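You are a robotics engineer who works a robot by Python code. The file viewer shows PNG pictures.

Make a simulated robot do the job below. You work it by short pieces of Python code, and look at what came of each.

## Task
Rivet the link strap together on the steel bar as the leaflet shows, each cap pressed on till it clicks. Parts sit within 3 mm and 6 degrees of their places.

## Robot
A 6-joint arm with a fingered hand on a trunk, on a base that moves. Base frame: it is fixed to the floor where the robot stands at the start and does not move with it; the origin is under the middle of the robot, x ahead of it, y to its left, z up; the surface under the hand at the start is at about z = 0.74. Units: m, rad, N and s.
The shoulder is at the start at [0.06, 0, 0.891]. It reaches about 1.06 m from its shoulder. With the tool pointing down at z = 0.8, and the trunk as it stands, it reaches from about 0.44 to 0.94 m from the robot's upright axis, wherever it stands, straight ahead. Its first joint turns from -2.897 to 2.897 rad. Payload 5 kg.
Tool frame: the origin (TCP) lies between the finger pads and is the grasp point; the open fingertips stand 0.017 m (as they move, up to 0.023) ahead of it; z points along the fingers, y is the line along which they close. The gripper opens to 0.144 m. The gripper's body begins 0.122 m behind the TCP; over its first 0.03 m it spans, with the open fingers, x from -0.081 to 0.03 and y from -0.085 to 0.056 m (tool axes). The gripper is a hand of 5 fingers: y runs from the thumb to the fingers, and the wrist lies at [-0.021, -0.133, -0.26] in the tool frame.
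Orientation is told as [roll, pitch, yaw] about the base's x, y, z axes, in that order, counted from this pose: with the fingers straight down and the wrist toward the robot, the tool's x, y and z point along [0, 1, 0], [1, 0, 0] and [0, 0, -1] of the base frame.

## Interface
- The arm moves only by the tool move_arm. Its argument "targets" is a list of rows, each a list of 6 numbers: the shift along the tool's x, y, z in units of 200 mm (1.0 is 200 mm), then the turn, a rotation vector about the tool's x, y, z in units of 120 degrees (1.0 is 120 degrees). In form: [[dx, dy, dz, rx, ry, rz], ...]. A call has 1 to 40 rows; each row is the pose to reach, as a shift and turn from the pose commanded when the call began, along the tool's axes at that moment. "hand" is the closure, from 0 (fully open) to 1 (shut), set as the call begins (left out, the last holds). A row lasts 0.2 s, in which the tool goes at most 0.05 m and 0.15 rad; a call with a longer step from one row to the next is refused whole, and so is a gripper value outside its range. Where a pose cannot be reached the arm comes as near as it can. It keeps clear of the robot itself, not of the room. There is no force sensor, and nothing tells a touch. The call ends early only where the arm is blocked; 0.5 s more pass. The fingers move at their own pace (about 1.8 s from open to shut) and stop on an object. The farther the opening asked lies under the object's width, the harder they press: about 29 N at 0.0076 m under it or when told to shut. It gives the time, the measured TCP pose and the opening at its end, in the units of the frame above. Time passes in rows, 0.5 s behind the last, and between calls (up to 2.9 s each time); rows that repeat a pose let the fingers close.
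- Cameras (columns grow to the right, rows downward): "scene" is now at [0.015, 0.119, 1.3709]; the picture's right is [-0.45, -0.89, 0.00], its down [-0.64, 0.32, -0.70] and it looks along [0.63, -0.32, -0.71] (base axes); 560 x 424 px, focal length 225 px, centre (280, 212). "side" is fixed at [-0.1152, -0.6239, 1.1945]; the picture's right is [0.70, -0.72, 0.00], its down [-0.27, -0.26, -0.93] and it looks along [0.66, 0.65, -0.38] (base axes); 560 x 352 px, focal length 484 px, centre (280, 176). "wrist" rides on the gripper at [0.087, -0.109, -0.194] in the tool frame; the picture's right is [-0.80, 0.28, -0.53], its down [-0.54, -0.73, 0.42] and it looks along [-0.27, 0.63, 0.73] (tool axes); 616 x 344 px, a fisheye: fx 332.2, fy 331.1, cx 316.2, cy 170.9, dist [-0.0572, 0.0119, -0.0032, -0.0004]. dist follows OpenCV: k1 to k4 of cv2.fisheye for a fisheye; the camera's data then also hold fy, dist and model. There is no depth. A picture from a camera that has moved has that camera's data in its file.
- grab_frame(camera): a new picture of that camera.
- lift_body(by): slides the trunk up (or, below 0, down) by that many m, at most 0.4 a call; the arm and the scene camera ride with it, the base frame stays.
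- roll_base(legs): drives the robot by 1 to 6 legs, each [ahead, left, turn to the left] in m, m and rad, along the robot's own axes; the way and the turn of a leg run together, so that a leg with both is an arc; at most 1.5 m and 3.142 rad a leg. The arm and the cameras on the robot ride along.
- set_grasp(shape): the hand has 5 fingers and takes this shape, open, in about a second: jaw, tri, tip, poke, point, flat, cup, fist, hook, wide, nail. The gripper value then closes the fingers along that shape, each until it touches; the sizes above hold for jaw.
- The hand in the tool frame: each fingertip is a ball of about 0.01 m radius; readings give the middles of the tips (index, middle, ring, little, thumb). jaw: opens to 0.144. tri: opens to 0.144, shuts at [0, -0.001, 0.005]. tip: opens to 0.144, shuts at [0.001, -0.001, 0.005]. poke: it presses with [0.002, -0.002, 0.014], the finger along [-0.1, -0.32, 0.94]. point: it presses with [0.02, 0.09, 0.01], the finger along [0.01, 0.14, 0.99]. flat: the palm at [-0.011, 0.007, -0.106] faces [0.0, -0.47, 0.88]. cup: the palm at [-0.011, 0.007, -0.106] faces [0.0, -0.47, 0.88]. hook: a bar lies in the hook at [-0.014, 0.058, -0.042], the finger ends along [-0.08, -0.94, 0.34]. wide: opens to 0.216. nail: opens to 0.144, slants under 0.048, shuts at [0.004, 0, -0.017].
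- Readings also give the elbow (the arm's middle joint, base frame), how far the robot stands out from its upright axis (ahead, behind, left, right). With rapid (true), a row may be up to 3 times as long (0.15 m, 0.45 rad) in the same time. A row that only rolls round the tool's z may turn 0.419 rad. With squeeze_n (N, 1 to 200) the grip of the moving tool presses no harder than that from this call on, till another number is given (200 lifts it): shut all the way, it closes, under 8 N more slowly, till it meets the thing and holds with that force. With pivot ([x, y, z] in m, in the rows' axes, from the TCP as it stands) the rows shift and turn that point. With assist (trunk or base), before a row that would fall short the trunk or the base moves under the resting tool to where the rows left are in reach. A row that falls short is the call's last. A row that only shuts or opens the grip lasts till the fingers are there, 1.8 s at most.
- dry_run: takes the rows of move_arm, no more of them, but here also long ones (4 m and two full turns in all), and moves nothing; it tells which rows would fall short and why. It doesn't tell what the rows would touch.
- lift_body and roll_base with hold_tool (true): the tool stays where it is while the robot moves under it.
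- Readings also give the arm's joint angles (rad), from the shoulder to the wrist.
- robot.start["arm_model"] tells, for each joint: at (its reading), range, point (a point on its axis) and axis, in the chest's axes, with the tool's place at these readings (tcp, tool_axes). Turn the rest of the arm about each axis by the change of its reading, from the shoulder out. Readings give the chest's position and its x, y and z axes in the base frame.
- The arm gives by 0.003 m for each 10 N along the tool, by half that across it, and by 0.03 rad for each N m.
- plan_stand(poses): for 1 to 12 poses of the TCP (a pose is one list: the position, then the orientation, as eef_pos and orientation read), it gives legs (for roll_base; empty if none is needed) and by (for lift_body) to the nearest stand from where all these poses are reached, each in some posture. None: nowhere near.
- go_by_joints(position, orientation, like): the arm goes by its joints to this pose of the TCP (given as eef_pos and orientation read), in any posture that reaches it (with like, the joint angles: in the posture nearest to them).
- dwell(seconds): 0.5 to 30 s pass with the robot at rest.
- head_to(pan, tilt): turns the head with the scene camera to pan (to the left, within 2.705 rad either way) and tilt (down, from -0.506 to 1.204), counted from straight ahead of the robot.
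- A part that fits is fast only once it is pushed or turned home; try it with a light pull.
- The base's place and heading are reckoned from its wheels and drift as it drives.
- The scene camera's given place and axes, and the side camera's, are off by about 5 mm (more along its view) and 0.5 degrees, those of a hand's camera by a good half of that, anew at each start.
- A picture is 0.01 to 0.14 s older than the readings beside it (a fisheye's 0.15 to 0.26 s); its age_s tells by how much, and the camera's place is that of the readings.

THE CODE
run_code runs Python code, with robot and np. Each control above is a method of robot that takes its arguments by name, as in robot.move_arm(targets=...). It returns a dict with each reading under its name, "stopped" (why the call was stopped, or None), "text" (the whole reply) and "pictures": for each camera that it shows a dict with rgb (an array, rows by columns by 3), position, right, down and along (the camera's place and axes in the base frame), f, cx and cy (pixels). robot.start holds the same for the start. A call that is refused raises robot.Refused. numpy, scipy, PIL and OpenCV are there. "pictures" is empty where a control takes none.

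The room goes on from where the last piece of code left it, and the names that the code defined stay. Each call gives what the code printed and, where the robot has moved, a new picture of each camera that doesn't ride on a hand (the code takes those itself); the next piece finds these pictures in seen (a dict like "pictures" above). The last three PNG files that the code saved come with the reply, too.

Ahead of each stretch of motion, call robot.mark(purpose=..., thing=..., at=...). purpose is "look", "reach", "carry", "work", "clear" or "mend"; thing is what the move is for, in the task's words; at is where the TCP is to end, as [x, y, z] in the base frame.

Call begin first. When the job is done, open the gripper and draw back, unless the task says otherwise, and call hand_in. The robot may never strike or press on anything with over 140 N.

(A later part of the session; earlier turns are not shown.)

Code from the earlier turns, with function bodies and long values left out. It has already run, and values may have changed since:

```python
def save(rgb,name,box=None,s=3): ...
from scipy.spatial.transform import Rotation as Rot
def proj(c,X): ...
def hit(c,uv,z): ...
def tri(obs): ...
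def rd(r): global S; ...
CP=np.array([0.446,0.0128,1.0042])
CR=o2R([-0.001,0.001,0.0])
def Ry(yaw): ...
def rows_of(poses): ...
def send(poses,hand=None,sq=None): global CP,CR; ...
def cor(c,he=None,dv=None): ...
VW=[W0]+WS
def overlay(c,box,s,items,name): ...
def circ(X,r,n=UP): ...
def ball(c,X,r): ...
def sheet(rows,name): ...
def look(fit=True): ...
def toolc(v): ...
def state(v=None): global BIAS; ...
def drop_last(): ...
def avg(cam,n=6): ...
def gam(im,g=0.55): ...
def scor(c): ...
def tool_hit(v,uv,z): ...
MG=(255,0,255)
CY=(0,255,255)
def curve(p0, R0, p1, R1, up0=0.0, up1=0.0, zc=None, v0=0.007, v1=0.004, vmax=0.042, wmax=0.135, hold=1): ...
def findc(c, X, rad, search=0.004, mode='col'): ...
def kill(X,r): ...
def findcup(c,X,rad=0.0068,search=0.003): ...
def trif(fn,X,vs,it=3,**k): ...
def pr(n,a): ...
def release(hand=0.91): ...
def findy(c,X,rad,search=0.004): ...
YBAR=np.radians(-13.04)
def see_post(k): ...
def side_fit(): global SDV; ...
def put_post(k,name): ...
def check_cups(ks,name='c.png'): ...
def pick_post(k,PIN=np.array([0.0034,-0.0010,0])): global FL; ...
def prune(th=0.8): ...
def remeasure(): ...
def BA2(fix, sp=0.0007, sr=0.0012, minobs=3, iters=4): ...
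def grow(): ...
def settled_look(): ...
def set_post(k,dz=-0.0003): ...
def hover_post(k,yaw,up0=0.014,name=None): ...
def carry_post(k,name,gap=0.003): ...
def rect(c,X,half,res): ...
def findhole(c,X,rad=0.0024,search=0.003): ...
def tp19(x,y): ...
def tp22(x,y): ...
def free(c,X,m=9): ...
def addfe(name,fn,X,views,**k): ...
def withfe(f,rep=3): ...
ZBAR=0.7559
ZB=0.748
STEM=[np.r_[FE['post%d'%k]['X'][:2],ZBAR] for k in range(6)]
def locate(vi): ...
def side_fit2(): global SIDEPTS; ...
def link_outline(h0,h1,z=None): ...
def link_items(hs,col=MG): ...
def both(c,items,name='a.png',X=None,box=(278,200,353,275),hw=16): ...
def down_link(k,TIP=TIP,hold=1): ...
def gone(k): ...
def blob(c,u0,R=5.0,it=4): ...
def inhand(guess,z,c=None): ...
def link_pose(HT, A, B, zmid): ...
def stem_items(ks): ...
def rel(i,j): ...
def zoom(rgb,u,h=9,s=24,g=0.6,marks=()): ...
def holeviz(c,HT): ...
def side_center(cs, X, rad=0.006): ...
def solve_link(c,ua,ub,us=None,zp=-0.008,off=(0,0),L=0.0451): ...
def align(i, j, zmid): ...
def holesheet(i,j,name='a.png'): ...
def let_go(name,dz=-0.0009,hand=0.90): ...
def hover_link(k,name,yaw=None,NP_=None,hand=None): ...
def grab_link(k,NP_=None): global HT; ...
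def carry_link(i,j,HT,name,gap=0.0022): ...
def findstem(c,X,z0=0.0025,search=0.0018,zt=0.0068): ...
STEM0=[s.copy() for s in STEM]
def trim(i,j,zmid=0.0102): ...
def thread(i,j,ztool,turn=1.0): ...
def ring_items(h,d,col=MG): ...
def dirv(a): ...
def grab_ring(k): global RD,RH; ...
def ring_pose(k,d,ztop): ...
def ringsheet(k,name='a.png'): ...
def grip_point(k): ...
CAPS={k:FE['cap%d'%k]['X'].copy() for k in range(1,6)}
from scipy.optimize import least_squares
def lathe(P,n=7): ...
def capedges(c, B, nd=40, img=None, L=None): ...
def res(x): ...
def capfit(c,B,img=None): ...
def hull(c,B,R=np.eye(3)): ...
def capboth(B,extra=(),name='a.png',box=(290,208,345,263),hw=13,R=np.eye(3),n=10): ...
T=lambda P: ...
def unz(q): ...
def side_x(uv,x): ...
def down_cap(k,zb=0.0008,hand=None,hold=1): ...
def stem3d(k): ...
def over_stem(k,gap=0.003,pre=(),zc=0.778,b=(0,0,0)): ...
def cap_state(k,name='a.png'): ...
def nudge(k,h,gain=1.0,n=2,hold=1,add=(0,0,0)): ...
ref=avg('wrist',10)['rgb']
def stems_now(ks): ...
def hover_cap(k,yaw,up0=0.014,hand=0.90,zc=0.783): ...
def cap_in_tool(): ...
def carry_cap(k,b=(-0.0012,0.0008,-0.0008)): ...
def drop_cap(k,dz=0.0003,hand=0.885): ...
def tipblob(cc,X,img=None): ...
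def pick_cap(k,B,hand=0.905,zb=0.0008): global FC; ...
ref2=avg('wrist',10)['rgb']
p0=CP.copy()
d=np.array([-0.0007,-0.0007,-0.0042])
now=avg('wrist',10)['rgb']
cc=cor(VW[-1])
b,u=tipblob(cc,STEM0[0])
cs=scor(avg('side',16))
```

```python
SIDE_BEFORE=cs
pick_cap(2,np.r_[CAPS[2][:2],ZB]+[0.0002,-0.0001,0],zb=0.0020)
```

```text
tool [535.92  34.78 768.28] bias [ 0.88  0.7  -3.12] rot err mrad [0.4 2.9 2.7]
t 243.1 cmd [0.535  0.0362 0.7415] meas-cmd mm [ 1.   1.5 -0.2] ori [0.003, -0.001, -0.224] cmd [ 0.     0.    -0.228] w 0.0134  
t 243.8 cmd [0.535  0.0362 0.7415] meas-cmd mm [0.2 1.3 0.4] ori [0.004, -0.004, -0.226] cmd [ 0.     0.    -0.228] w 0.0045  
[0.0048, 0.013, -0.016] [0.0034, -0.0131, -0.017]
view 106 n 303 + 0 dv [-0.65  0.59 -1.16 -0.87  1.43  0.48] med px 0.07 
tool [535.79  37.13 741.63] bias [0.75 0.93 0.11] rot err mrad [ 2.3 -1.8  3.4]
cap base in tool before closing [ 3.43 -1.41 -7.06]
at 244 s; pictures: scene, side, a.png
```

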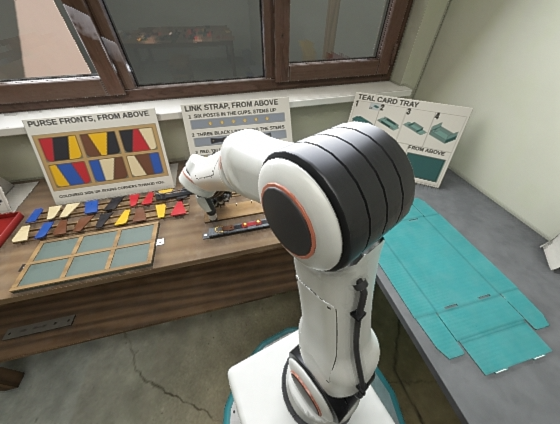

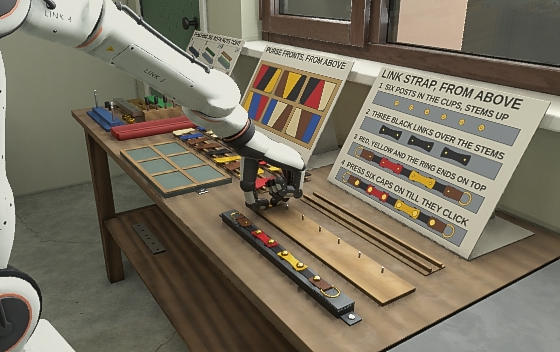

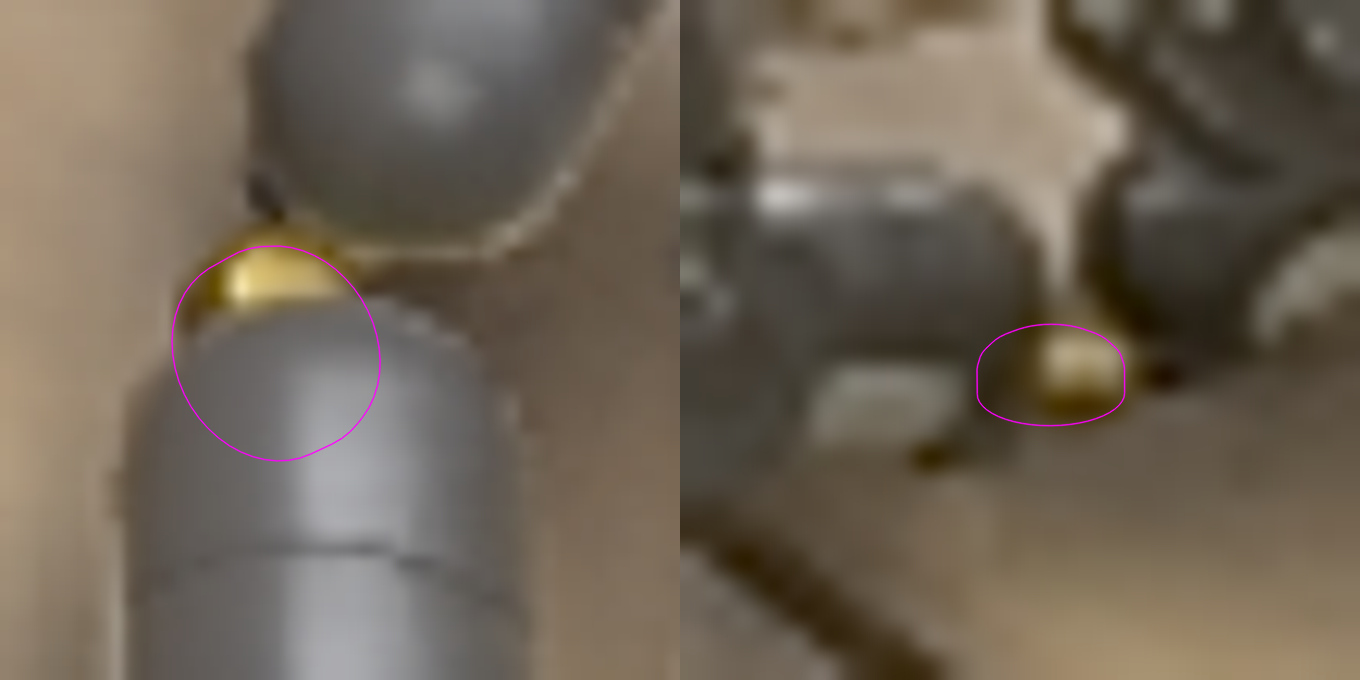

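```python
FC=np.array([0.0038,-0.0012,-0.0071])
k=0; R=Ry(YBAR); tgt=STEM[k]+[0,0,0.006]-R@FC
robot.mark(purpose='carry',thing='cap',at=[float(x) for x in tgt])
c=over_stem(0,gap=0.003,pre=(0.002,0.006,0.013,0.020),zc=0.778,b=(-0.0003,0.0,-0.0005))
now=avg('wrist',10)['rgb']
sheet([[zoom(ref,(312,232),h=14,s=20,g=0.7),zoom(now,(312,232),h=14,s=20,g=0.7)]],'b.png')
```

```text
t 246.5 cmd [ 0.4359 -0.0003  0.7603] meas-cmd mm [ 0.5  0.8 -0.9] ori [0.003, 0.0, -0.225] cmd [ 0.     0.    -0.228] w 0.0054  
view 107 n 312 + 0 dv [-0.09 -0.86  1.08  0.34  1.14 -0.37] med px 0.05 
tool [435.04  -0.65 759.79] bias [-0.86 -0.31 -0.51] rot err mrad [ 2.6 -0.2  2.5]
cap base - stem foot [-0.57 -0.33 11.  ] [0.0048, 0.013, -0.016] [0.0033, -0.0136, -0.0178]
at 247 s; pictures: scene, side, a.png, b.png
```

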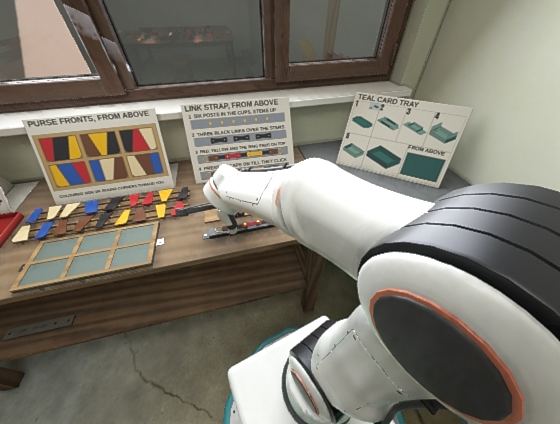

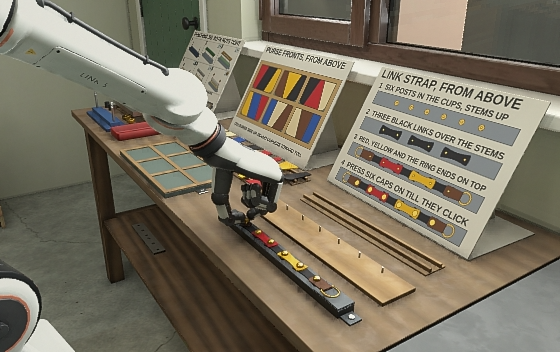

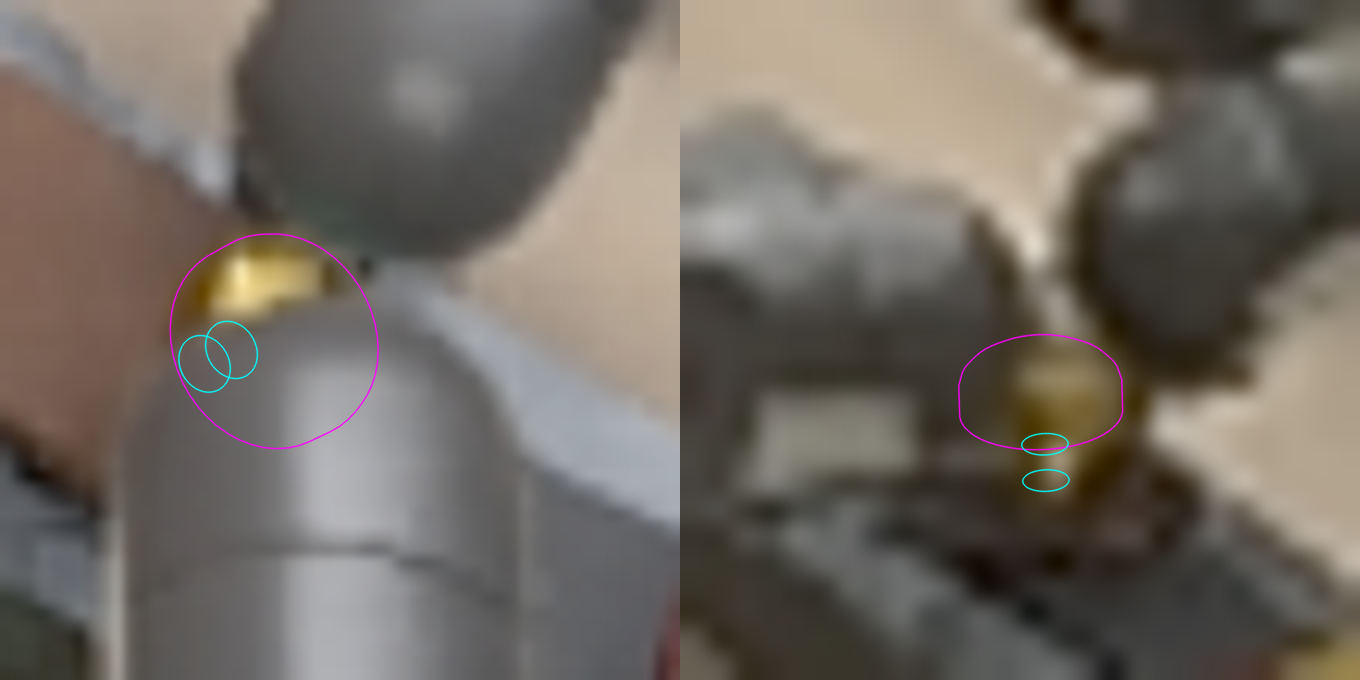

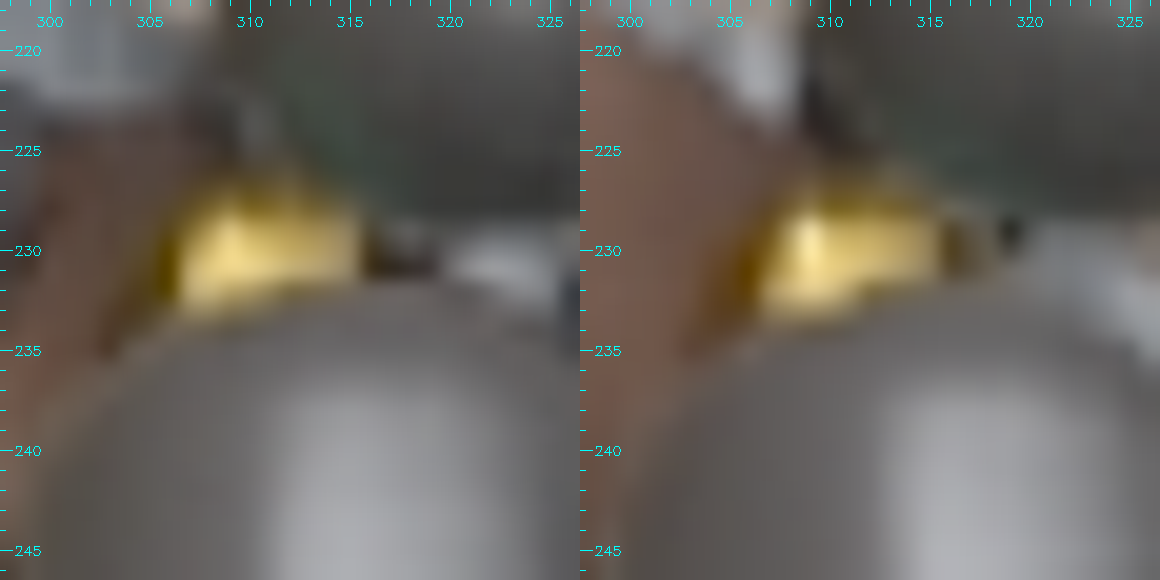

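```python
ref2=now
p0=CP.copy(); d=np.array([0.0002,0.0003,-0.0054])
send([(p0+d*[1,1,0.3],CR),(p0+d*[1,1,0.55],CR),(p0+d*[1,1,0.8],CR),(p0+d,CR),(p0+d,CR),(p0+d,CR)]); c=cap_state(0)
now=avg('wrist',10)['rgb']
sheet([[zoom(ref2,(312,232),h=14,s=20,g=0.7),zoom(now,(312,232),h=14,s=20,g=0.7)]],'b.png')
```

```text
t 248.1 cmd [ 0.4361 -0.      0.7549] meas-cmd mm [0.7 0.3 1. ] ori [0.005, 0.0, -0.225] cmd [ 0.     0.    -0.228] w 0.0061  
view 108 n 299 + 0 dv [ 0.71 -0.96  0.66  0.23 -1.12  0.27] med px 0.05 
tool [436.    -0.43 755.15] bias [-0.1  -0.39  0.25] rot err mrad [ 1.9 -0.2  3. ]
cap base - stem foot [ 0.39 -0.11  6.36] [0.0048, 0.013, -0.016] [0.0033, -0.0136, -0.0178]
at 248 s; pictures: scene, side, a.png, b.png
```

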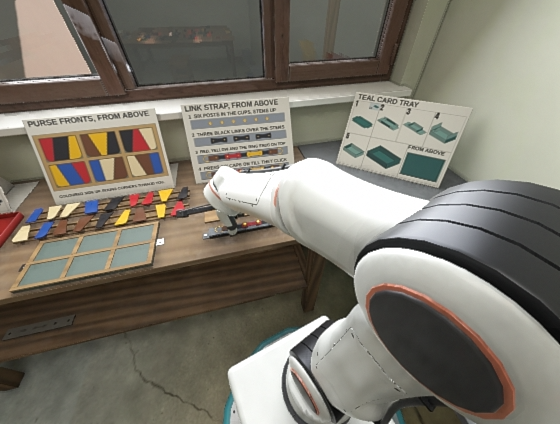

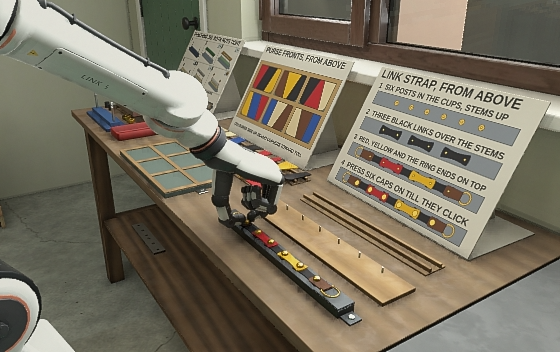

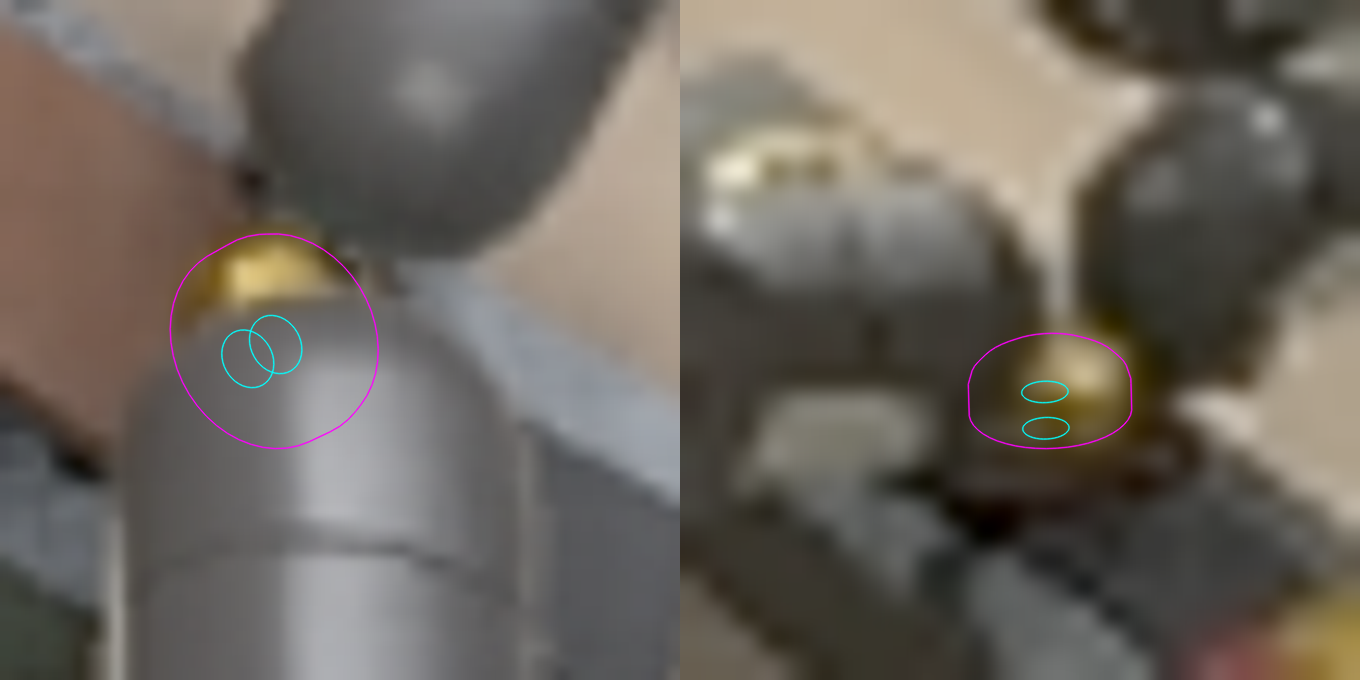

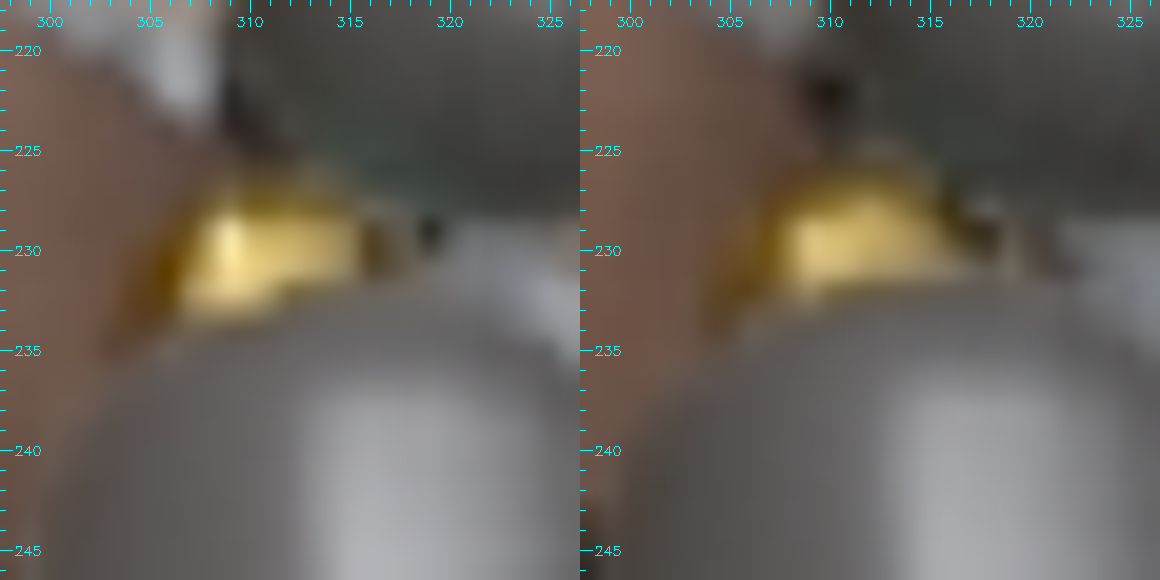

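```python
drop_cap(0,dz=0.0010)
```

```text
t 249.3 cmd [ 0.4361 -0.      0.7559] meas-cmd mm [ 0.8  0.4 -0.4] ori [0.003, 0.0, -0.225] cmd [ 0.     0.    -0.228] w 0.0155  
view 109 n 308 + 0 dv [ 1.   -0.61  0.61  0.22 -1.01  0.02] med px 0.05 
tool [436.31  -0.   754.58] bias [ 0.22  0.04 -1.32] rot err mrad [1.9 0.1 2.9]
at 249 s; pictures: scene, side, a.png
```

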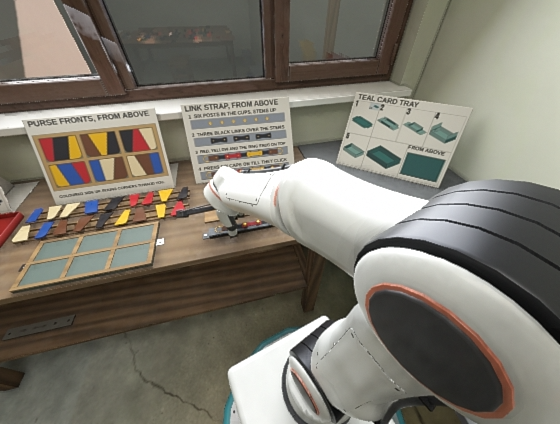

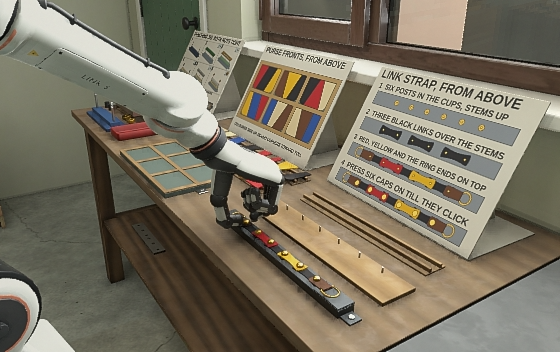

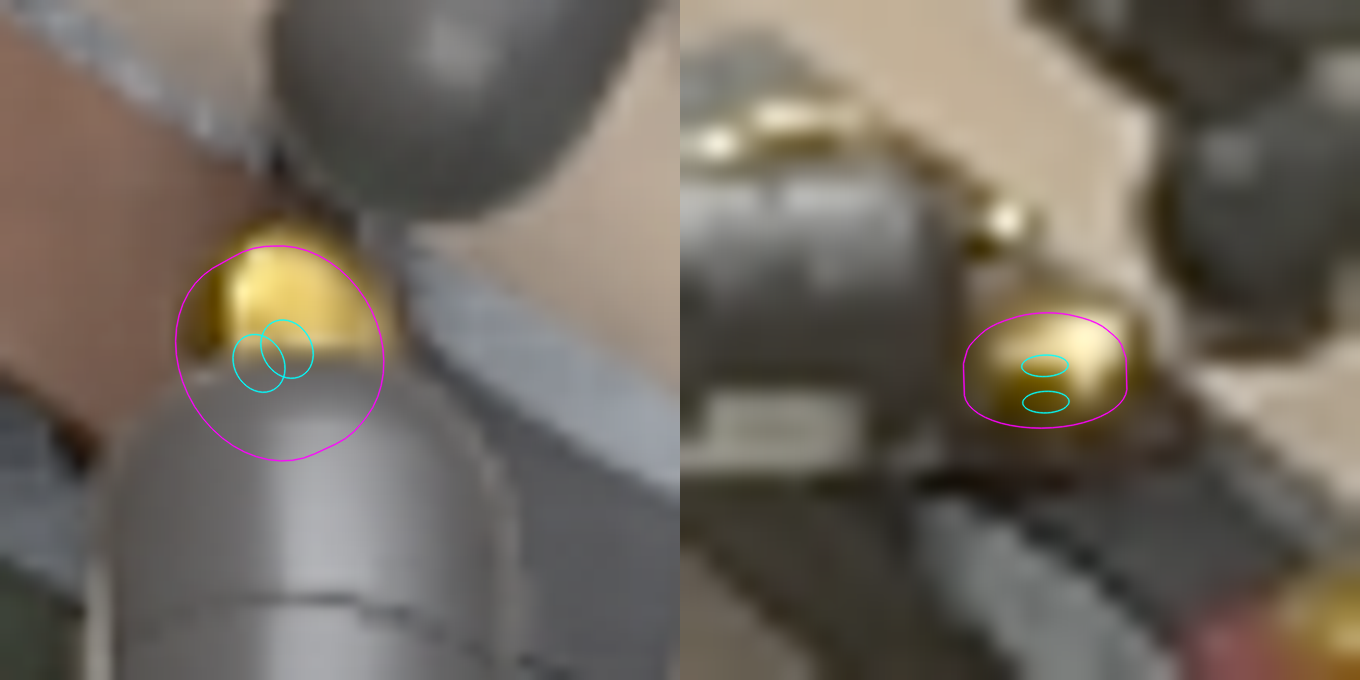

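```python
STEM[0]=STEM[0]+[0.0008,0.0001,0]
fd=np.array([-0.1,-0.32,0.94]); fd/=np.linalg.norm(fd)
def Rp(yaw,frac=1.0):
    ax=np.cross(fd,[0,0,1.]); an=np.arcsin(np.linalg.norm(ax)); return Ry(yaw)@Rot.from_rotvec(ax/np.linalg.norm(ax)*an*frac).as_matrix()
BALL=np.array([0.002,-0.002,0.004])
for yaw,frac in ((YBAR,1.0),(YBAR,0.6),(np.radians(-35),1.0)):
    R=Rp(yaw,frac); P=[(STEM[0]+[0,0,0.055]-R@BALL,R)]
    for k in range(6):
        P+=[(STEM[k]+[0,0,0.028]-R@BALL,R),(STEM[k]+[0,0,-0.002]-R@BALL,R)]
    print(np.degrees(yaw),frac,np.round(R@fd,3),robot.dry_run(targets=rows_of(P))['text'][:500])
print(S['joint angles'],[j['range'] for j in robot.start['arm_model']['joints']] if 'joints' in robot.start['arm_model'] else robot.start['arm_model'])
```

```text
-13.04 1.0 [ 0.  0. -1.] would fall short: row 1, 3, 4, 5, 6, 7, 8, 9, 10, 11, 12, 13 (row 1: the arm would meet the robot's body; short by 0.007 m and 0.035 rad; the last pose is in reach with the trunk moved by -0.05 m; with assist the robot looks for a place from which the rows are in reach)
fingertips at the last pose, as now bent (base frame): [[0.398, -0.219, 0.779], [0.354, -0.231, 0.823], [0.339, -0.253, 0.833], [0.332, -0.269, 0.838], [0.362, -0.212, 0.769]]
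-13.04 0.6 [-0.136 -0.01  -0.991] every row is in reach
fingertips at the last pose, as now bent (base frame): [[0.401, -0.219, 0.777], [0.363, -0.23, 0.827], [0.351, -0.252, 0.838], [0.344, -0.268, 0.845], [0.365, -0.212, 0.772]]
-35.0 1.0 [ 0. -0. -1.] would fall short: row 5, 6, 7, 8, 9, 10, 11, 12, 13 (row 5: joint 3 at its end (1 is at the shoulder); short by 0.008 m and 0.0 rad; the last pose is in reach with the trunk moved by 0.3 m; with assist the robot looks for a place from which the rows are in reach)
fingertips at the last pose, as now bent (base frame): [[0.396, -0.224, 0.779], [0.35, -0.218, 0.823], [0.329, -0.233, 0.833], [0.316, -0.245, 0.838], [0.365, -0.203, 0.769]]
[-0.145, -0.213, 0.0, 2.33, -0.641, 0.532, 0.623] {'at': [-0.09023, -0.28606, 0.0, 1.77378, -0.38903, 1.18682, -0.21939], 'range': [[-2.86234, 2.86234], [-1.46608, 2.05949], [0.0, 0.0], [0.03491, 2.56563], [-2.86234, 2.86234], [-2.86234, 2.86234], [-3.00197, 3.00197]], 'point': [[0.0597, -0.0003, -0.1714], [0.0597, -0.0004, 0.0003], [0.0298, -0.0032, 0.1021], [-0.0025, -0.0062, 0.3506], [0.1246, 0.0053, 0.4006], [0.4014, 0.0303, 0.4239], [0.4436, 0.0304, 0.368]], 'axis': [[0.0004, 0.0005, -1.0], [-0.0901, 0.9959, 0.0004], [0.0, 0.0, 0.0], [-0.0901, 0.9959, 0.0004], [0.9925, 0.0898, 0.0835], [0.4515, 0.8455, -0.2851], [0.6022, 0.0008, -0.7984]], 'slides': [False, False, False, False, False, False, False], 'tcp': [0.5349, 0.0519, 0.1638], 'tool_axes': [[-0.0001, 1.0, 0.0009], [1.0, 0.0001, 0.0004], [0.0004, 0.0009, -1.0]]}
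at 249 s; pictures: scene, side
```

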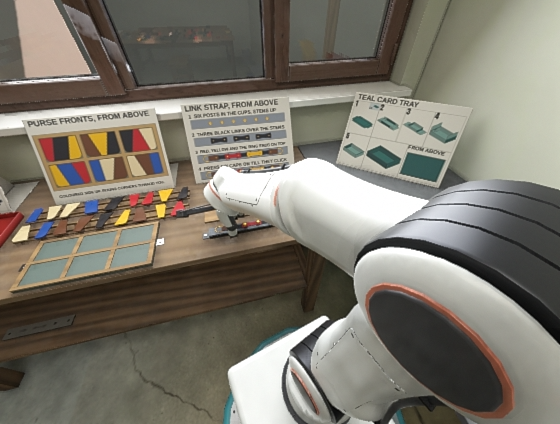

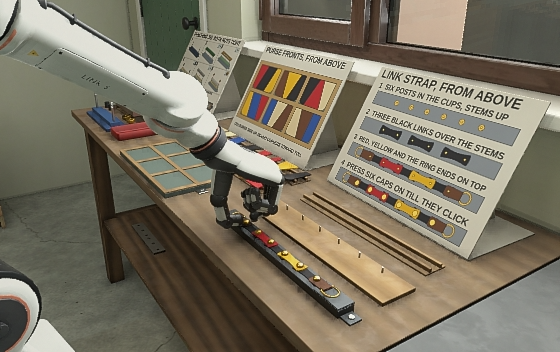

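```python
RP=Rp(YBAR,0.5)
P=[(STEM[k]+[0,0,z]-RP@BALL,RP) for k in range(6) for z in (0.035,0.0)]
print(robot.dry_run(targets=rows_of(P))['text'][:200])
tgt=STEM[0]+[0,0,0.054]-RP@BALL
robot.mark(purpose='reach',thing='cap',at=[float(x) for x in STEM[0]+[0,0,0.021]-RP@BALL])
send(curve(CP,CR,tgt,RP,up0=0.016,zc=0.80,v0=0.005,v1=0.012,hold=0),sq=200)
r=rd(robot.set_grasp(shape='poke')); print(r['fingertips'],r['width'],r['eef_pos'],r['joint angles'])
c=settled_look(); tp,tR=state(); save(c['rgb'],'c.png',None,2)
ft=np.array(S['fingertips'])
cs=scor(avg('side',16)); SIDE0=cs; cc=dict(cor(c)); cc['rgb']=avg('wrist',8)['rgb']
a=overlay(cc,(250,190,370,310),5.6,[(ball(cc,tp+tR@ft[0],0.01),(0,255,0))]+[(hull(cc,STEM[k]+[0,0,.0065]),MG) for k in range(3)],None)
u=proj(cs,STEM[0]+[0,0,0.03]).astype(int)
b=overlay(cs,(u[0]-30,u[1]-30,u[0]+30,u[1]+30),11.2,[(ball(cs,tp+tR@ft[0],0.01),(0,255,0))]+[(hull(cs,STEM[k]+[0,0,.0065]),MG) for k in range(3)],None)
h=min(a.shape[0],b.shape[0]); sheet([[a[:h],b[:h]]],'a.png')
```

```text
every row is in reach
fingertips at the last pose, as now bent (base frame): [[0.402, -0.219, 0.779], [0.366, -0.23, 0.83], [0.354, -0.252, 0.842], [0.348, -0.268, 0.849], [0.365, -0.212, 0.774]]
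t 250.8 cmd [0.4369 0.0013 0.8141] meas-cmd mm [-0.7 -0.1  1.9] ori [0.053, -0.163, -0.231] cmd [ 0.052 -0.163 -0.232] w 0.0171  
[[0.0027, 0.0045, 0.006], [-0.0132, -0.0054, -0.0595], [-0.0347, -0.0099, -0.0724], [-0.0531, -0.0126, -0.0823], [0.015, 0.0022, -0.0557]] 0.0 [0.4359, 0.0013, 0.8161] [-0.161, -0.386, 0.0, 2.381, -0.723, 0.503, 0.726]
view 110 n 366 + 0 dv [ 1.01  0.14  0.01 -0.13  3.08 -1.44] med px 0.08 
tool [435.88   1.01 815.41] bias [-1.   -0.27  1.35] rot err mrad [-0.3  7.7  0.2]
at 252 s; pictures: scene, side, c.png, a.png
```

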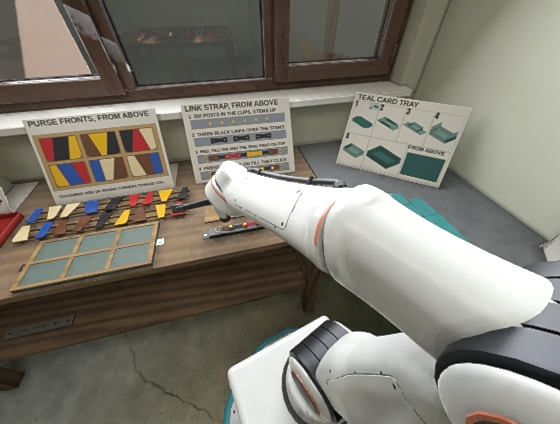

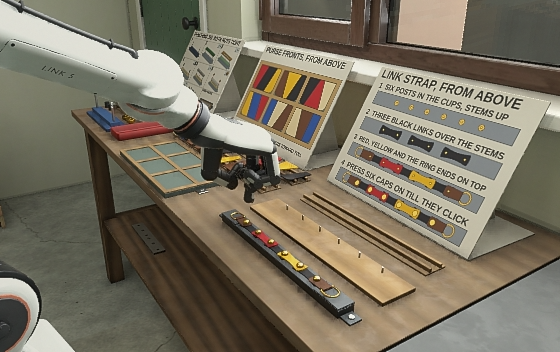

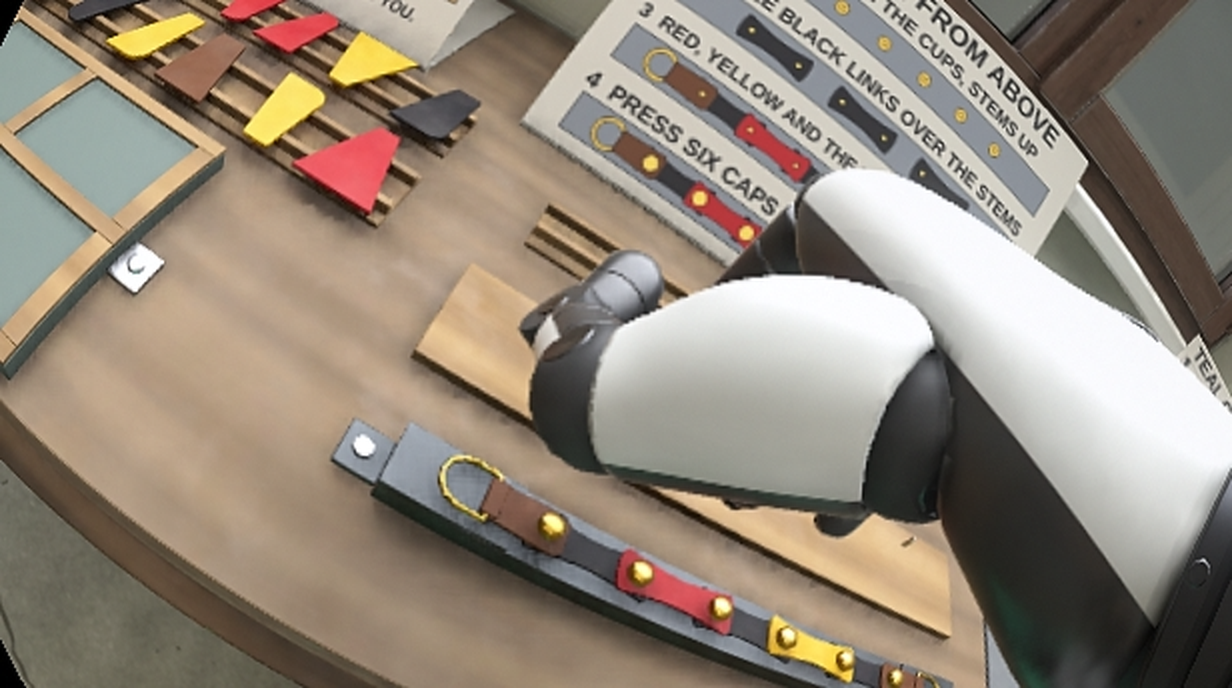

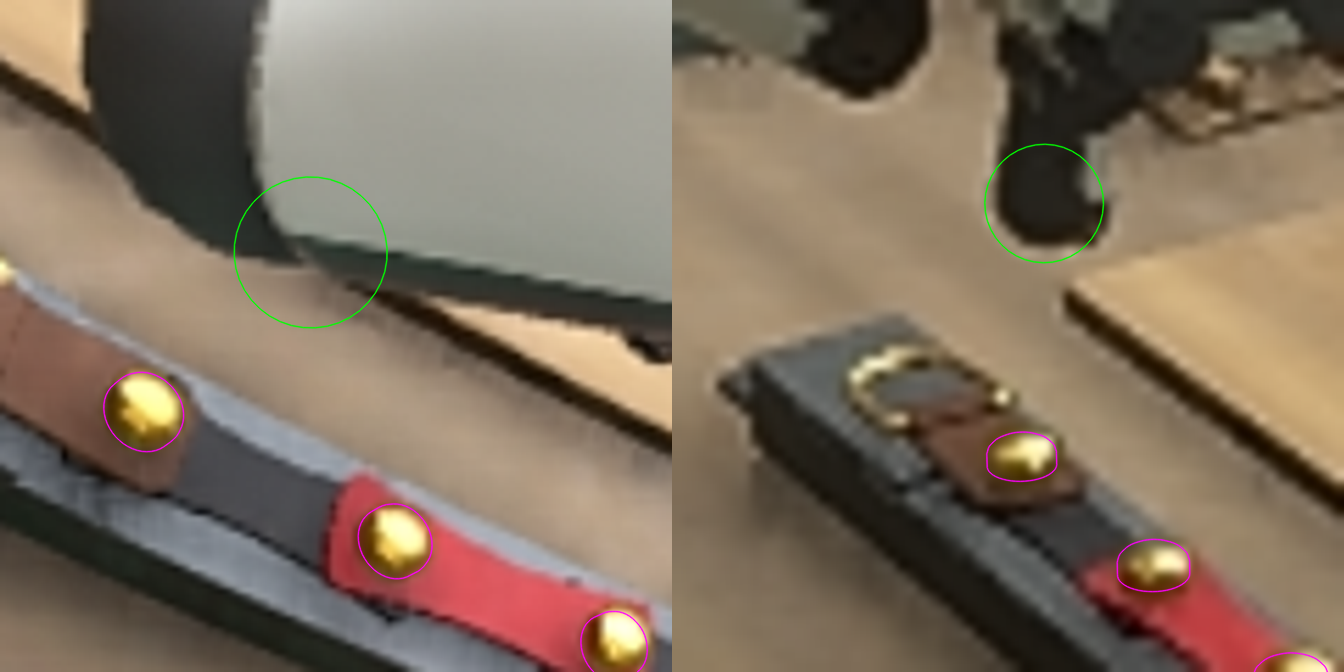

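```python
drop_last(); c=look(); tp,tR=state()
r=robot.dry_run(targets=[[0,0,0,0,0,0]]); print(r['text'])
cs=scor(avg('side',24)); SIDE0=cs; cc=dict(cor(c)); cc['rgb']=avg('wrist',16)['rgb']; WR0=cc
sheet([[zoom(cc['rgb'],proj(cc,STEM[k]+[0,0,.009]),h=11,s=10,g=0.8,marks=[(proj(cc,hull(cc,STEM[k]+[0,0,.0065])),MG)]) for k in range(6)],
       [zoom(cs['rgb'],proj(cs,STEM[k]+[0,0,.009]),h=11,s=10,g=0.8,marks=[(proj(cs,hull(cs,STEM[k]+[0,0,.0065])),MG)]) for k in range(6)]],'b.png')
ft=np.array(S['fingertips'])
a=overlay(cc,(250,170,370,290),5.6,[(ball(cc,tp+tR@ft[0],0.009),(0,255,0))],None)
u=proj(cs,tp).astype(int); cg=dict(cs); cg['rgb']=gam(cs['rgb'],0.55)
b=overlay(cg,(u[0]-24,u[1]-34,u[0]+24,u[1]+14),14,[(ball(cs,tp+tR@ft[0],0.009),(0,255,0)),(ball(cs,tp+tR@BALL,0.009),MG)],None)
h=min(a.shape[0],b.shape[0]); sheet([[a[:h],b[:h]]],'a.png')
```

```text
view 110 n 367 + 0 dv [ 1.    0.12  0.02 -0.13  3.09 -1.39] med px 0.09 
tool [435.88   1.   815.42] bias [-1.01 -0.29  1.36] rot err mrad [-0.3  7.7  0.3]
every row is in reach
fingertips at the last pose, as now bent (base frame): [[0.444, 0.003, 0.809], [0.419, -0.011, 0.87], [0.407, -0.032, 0.883], [0.4, -0.049, 0.89], [0.433, 0.014, 0.87]]
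at 252 s; pictures: scene, side, b.png, a.png
```

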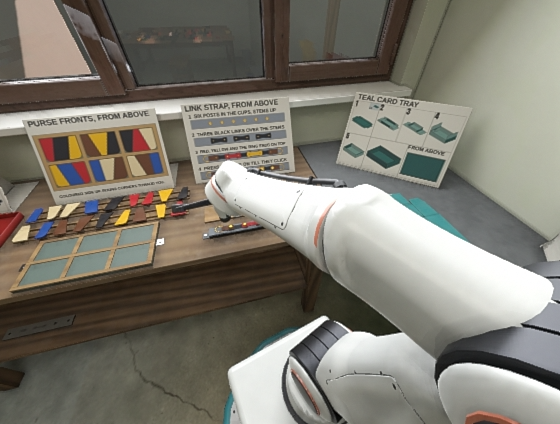

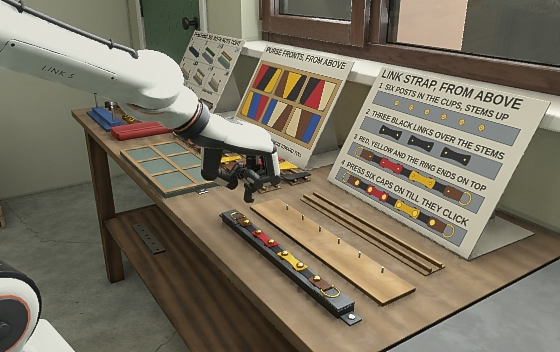

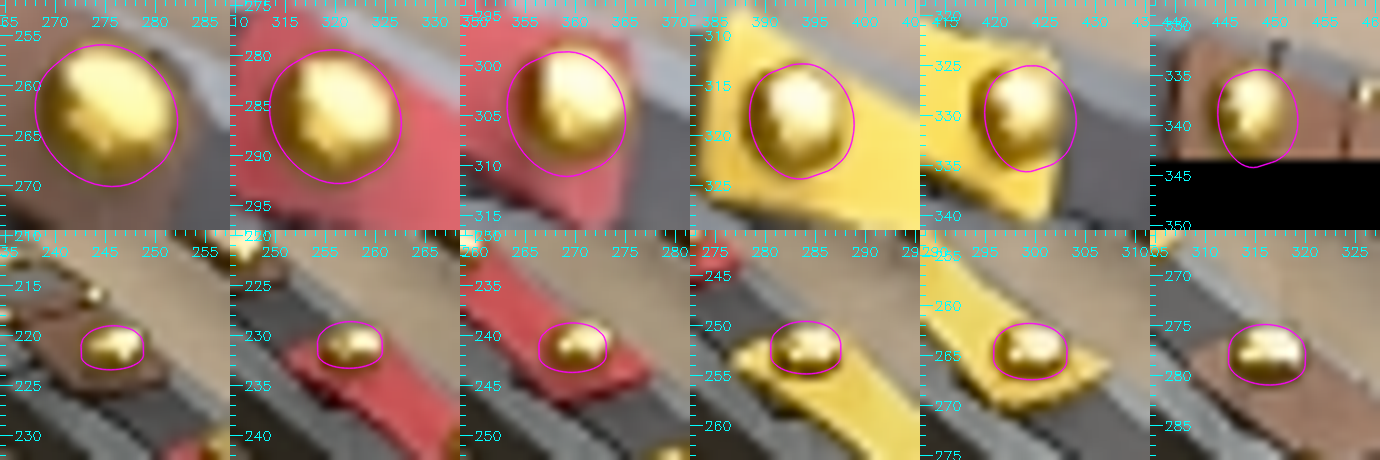

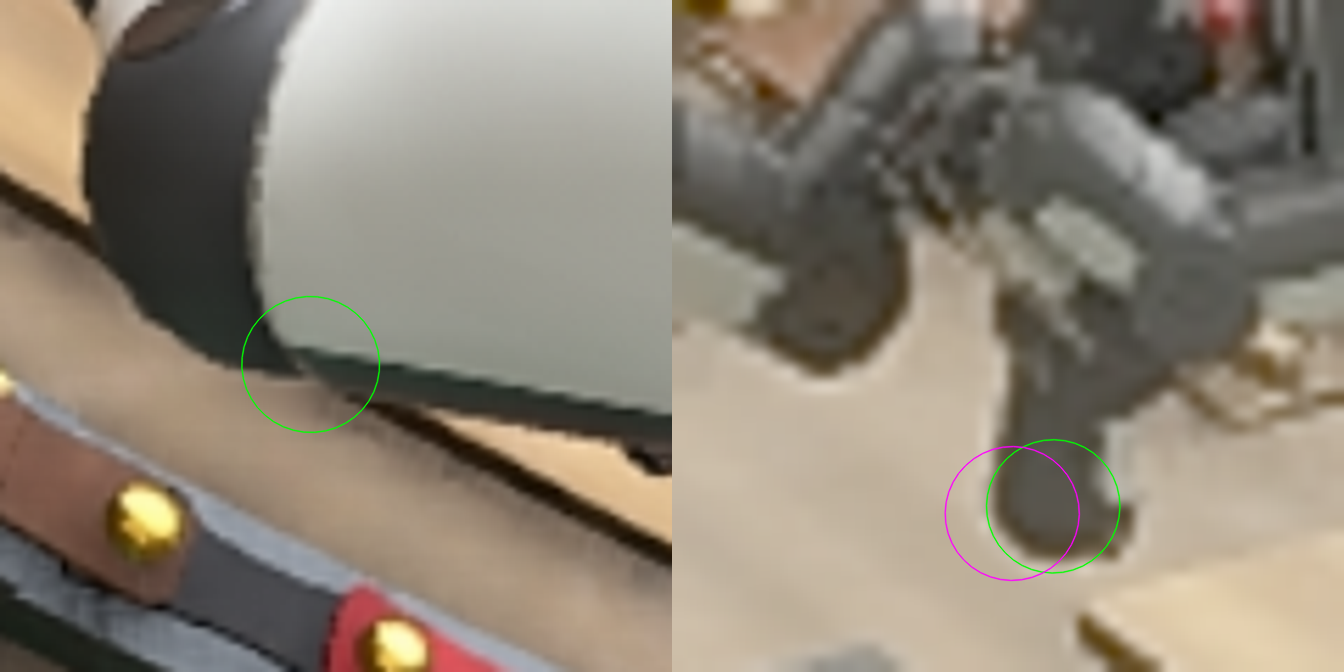

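```python
def pokelook(k,name='a.png'):
    c=settled_look(); tp,tR=state(); ft=np.array(S['fingertips'][0]); W=tp+tR@ft
    print('tip',ft,'ball - stem foot',np.round((W-STEM[k])*1000,2),'nominal',np.round((tp+tR@BALL-STEM[k])*1000,2))
    cs=scor(avg('side',12)); cs['rgb']=gam(cs['rgb'],0.6); cc=dict(cor(c)); cc['rgb']=gam(avg('wrist',8)['rgb'],0.65)
    a=overlay(cc,(278,213,338,273),11.3,[(ball(cc,W,0.0085),(0,255,0)),(hull(cc,STEM[k]+[0,0,.005]),MG)],None)
    u=proj(cs,STEM[k]+[0,0,0.014]).astype(int)
    b=overlay(cs,(u[0]-13,u[1]-13,u[0]+13,u[1]+13),26.1,[(ball(cs,W,0.0085),(0,255,0)),(hull(cs,STEM[k]+[0,0,.005]),MG)],None)
    h=min(a.shape[0],b.shape[0]); sheet([[a[:h],b[:h]]],name); return c
tgt=STEM[0]+[0,0,0.0245]-RP@BALL+[0.0005,0,0]
send(curve(CP,CR,tgt,RP,up1=0.012,zc=CP[2]-0.01,v0=0.012,v1=0.004,hold=2))
c=pokelook(0)
```

```text
t 253.9 cmd [0.4374 0.0013 0.7846] meas-cmd mm [ 1.8 -0.7 -0.2] ori [0.053, -0.161, -0.232] cmd [ 0.052 -0.163 -0.232] w 0.0  
view 111 n 362 + 0 dv [ 0.68 -0.3  -0.24 -0.49  0.79  1.05] med px 0.06 
tool [437.52   1.82 784.99] bias [0.13 0.54 0.42] rot err mrad [1.3 4.3 0.7]
tip [0.0034 0.     0.0036] ball - stem foot [ 2.78  1.45 25.71] nominal [ 0.62  0.54 24.93]
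at 254 s; pictures: scene, side, a.png
```

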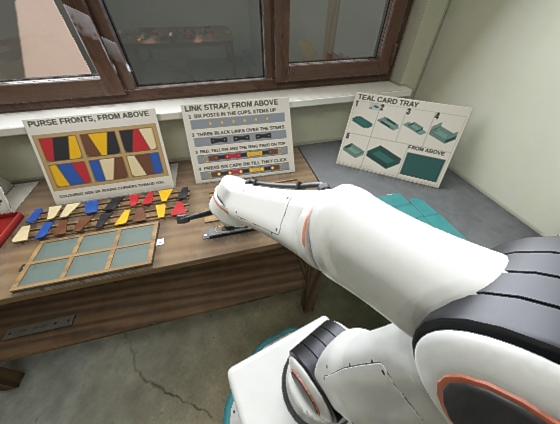

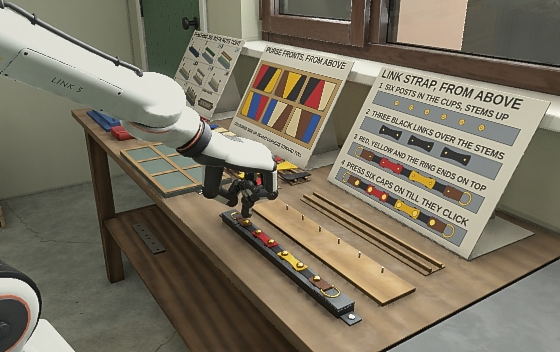

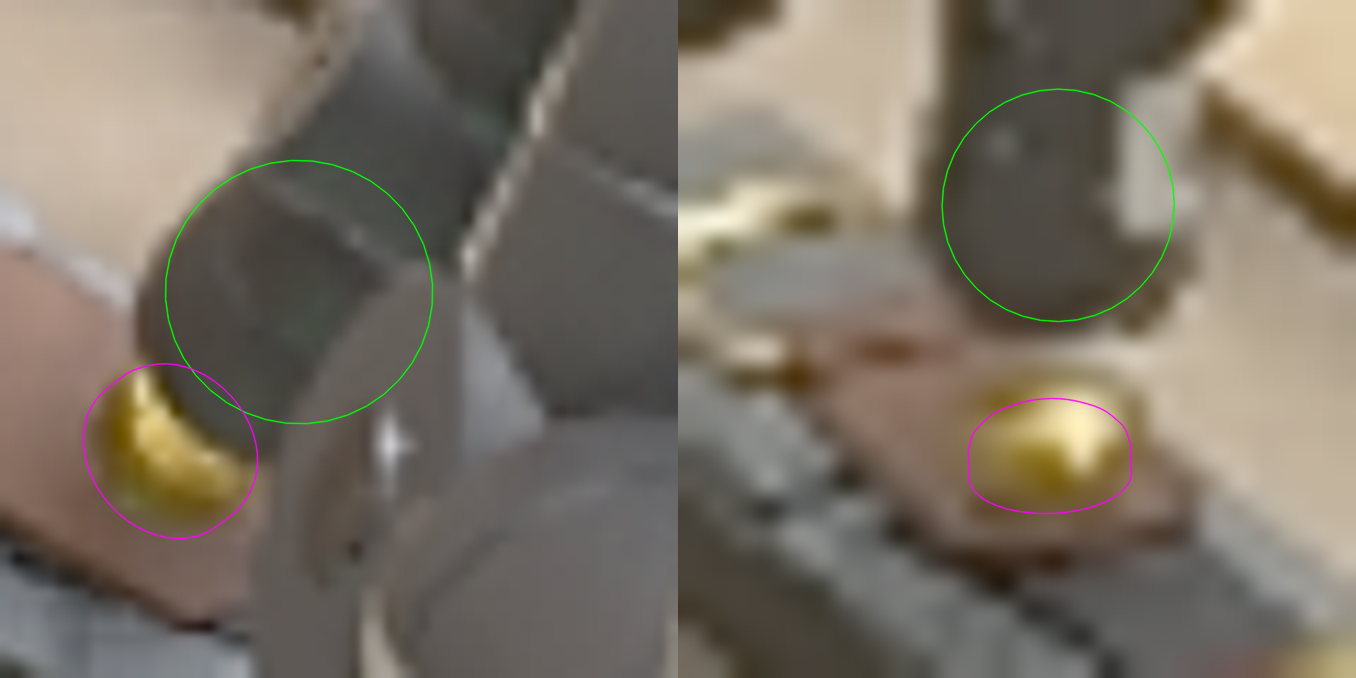

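```python
c=VW[-1]; tp,tR=toolc(c); cc=cor(c); cs=scor(avg('side',16)); u=proj(cs,STEM[0]+[0,0,0.014]).astype(int)
def fitc(P):
    P=np.array(P,float); g=least_squares(lambda x:np.hypot(*(P-x[:2]).T)-x[2],np.r_[P.mean(0),100]); return g.x
cw=fitc([(215,195),(160,247),(137,310),(150,372),(185,420),(230,452),(275,463)]); print(cw)
csd=fitc([(917,200),(922,255),(950,305),(995,332),(1045,340),(1090,333)]); print(csd)
uw=(cw[:2]+0.5)/11.3+[278,213]-0.5; us=(csd[:2]-[678,0]+0.5)/26.1+[u[0]-13,u[1]-13]-0.5
X,e=tri([(cc,uw),(cs,us)]); print(np.round((X-STEM[0])*1000,2),e,'tool',np.round(tR.T@(X-tp)*1000,2))
X,e=tri([(cc,uw),(cs,us+[-0.2,0.35])]); print(np.round((X-STEM[0])*1000,2),e,'tool',np.round(tR.T@(X-tp)*1000,2))
print('r mm',cw[2]/11.3*np.linalg.norm(cc['position']-X)/332*1000,csd[2]/26.1*((X-cs['position'])@cs['along'])/484*1000)
for z in (0.003,0.004,0.005,0.006): print(np.round(tool_hit(c,uw,z)*1000,2))
```

```text
[281.73645909 319.60875316 142.1474375 ]
[1041.12809905  216.09211104  125.53865413]
[ 1.25  1.94 24.9 ] [array([ 0.25, -0.37]), array([-0.12,  0.12])] tool [ 3.51 -1.71  4.16]
[ 1.08  1.95 24.51] [array([-0.04,  0.05]), array([ 0.02, -0.02])] tool [ 3.45 -1.94  4.51]
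r mm 9.071588601353653 9.196793357076352
[ 4.06 -2.7   3.  ]
[ 3.65 -2.16  4.  ]
[ 3.24 -1.63  5.  ]
[ 2.83 -1.09  6.  ]
at 254 s; pictures: none, as the robot has not moved
```

```python
BALL=np.array([0.00345,-0.0019,0.0044]); HZ=RP[:,2]*[1,1,0]; HZ/=np.linalg.norm(HZ); PD=0.15*HZ-[0,0,1]
def pstate(k,name='a.png'):
    c=settled_look(); tp,tR=state(); W=tp+tR@BALL
    print('tip',S['fingertips'][0],'ball - stem foot',np.round((W-STEM[k])*1000,2),'force ~',round((BIAS[2]+0.0003)/0.0003,1),'N')
    cs=scor(avg('side',12)); raw=cs['rgb']; cs['rgb']=gam(cs['rgb'],0.6); cc=dict(cor(c)); cc['rgb']=gam(avg('wrist',8)['rgb'],0.65)
    a=overlay(cc,(278,213,338,273),11.3,[(ball(cc,W,0.0091),(0,255,0)),(hull(cc,STEM[k]+[0,0,.005]),MG)],None)
    u=proj(cs,STEM[k]+[0,0,0.014]).astype(int)
    b=overlay(cs,(u[0]-13,u[1]-13,u[0]+13,u[1]+13),26.1,[(ball(cs,W,0.0091),(0,255,0)),(hull(cs,STEM[k]+[0,0,.005]),MG)],None)
    h=min(a.shape[0],b.shape[0]); sheet([[a[:h],b[:h]]],name); return W-STEM[k]
tp,tR=toolc(VW[-1]); d=STEM[0]+[0,0,0.0206]-(tp+tR@BALL); print(d*1000)
p0=CP.copy(); PC=p0+d
robot.mark(purpose='work',thing='cap',at=[float(x) for x in PC-[0,0,0.0015]])
send([(p0+d*[1,1,0.3],CR),(p0+d*[1,1,0.7],CR),(PC,CR),(PC+PD*0.0025,CR),(PC+PD*0.005,CR),(PC+PD*0.005,CR),(PC+PD*0.005,CR)])
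w=pstate(0)
```

```text
[-1.09809702 -1.93608718 -4.02637895]
t 255.4 cmd [ 0.437  -0.0006  0.7755] meas-cmd mm [ 1.5 -0.4  0.6] ori [0.054, -0.163, -0.23] cmd [ 0.052 -0.163 -0.232] w 0.0  
view 112 n 341 + 0 dv [-0.12  0.26  0.28 -1.31  1.56  0.32] med px 0.06 
tool [437.68  -1.02 777.46] bias [ 0.64 -0.42  1.92] rot err mrad [1.9 1.6 1.6]
tip [0.0031, -0.0012, 0.0043] ball - stem foot [ 1.26 -0.9  17.1 ] force ~ 7.4 N
at 255 s; pictures: scene, side, a.png
```

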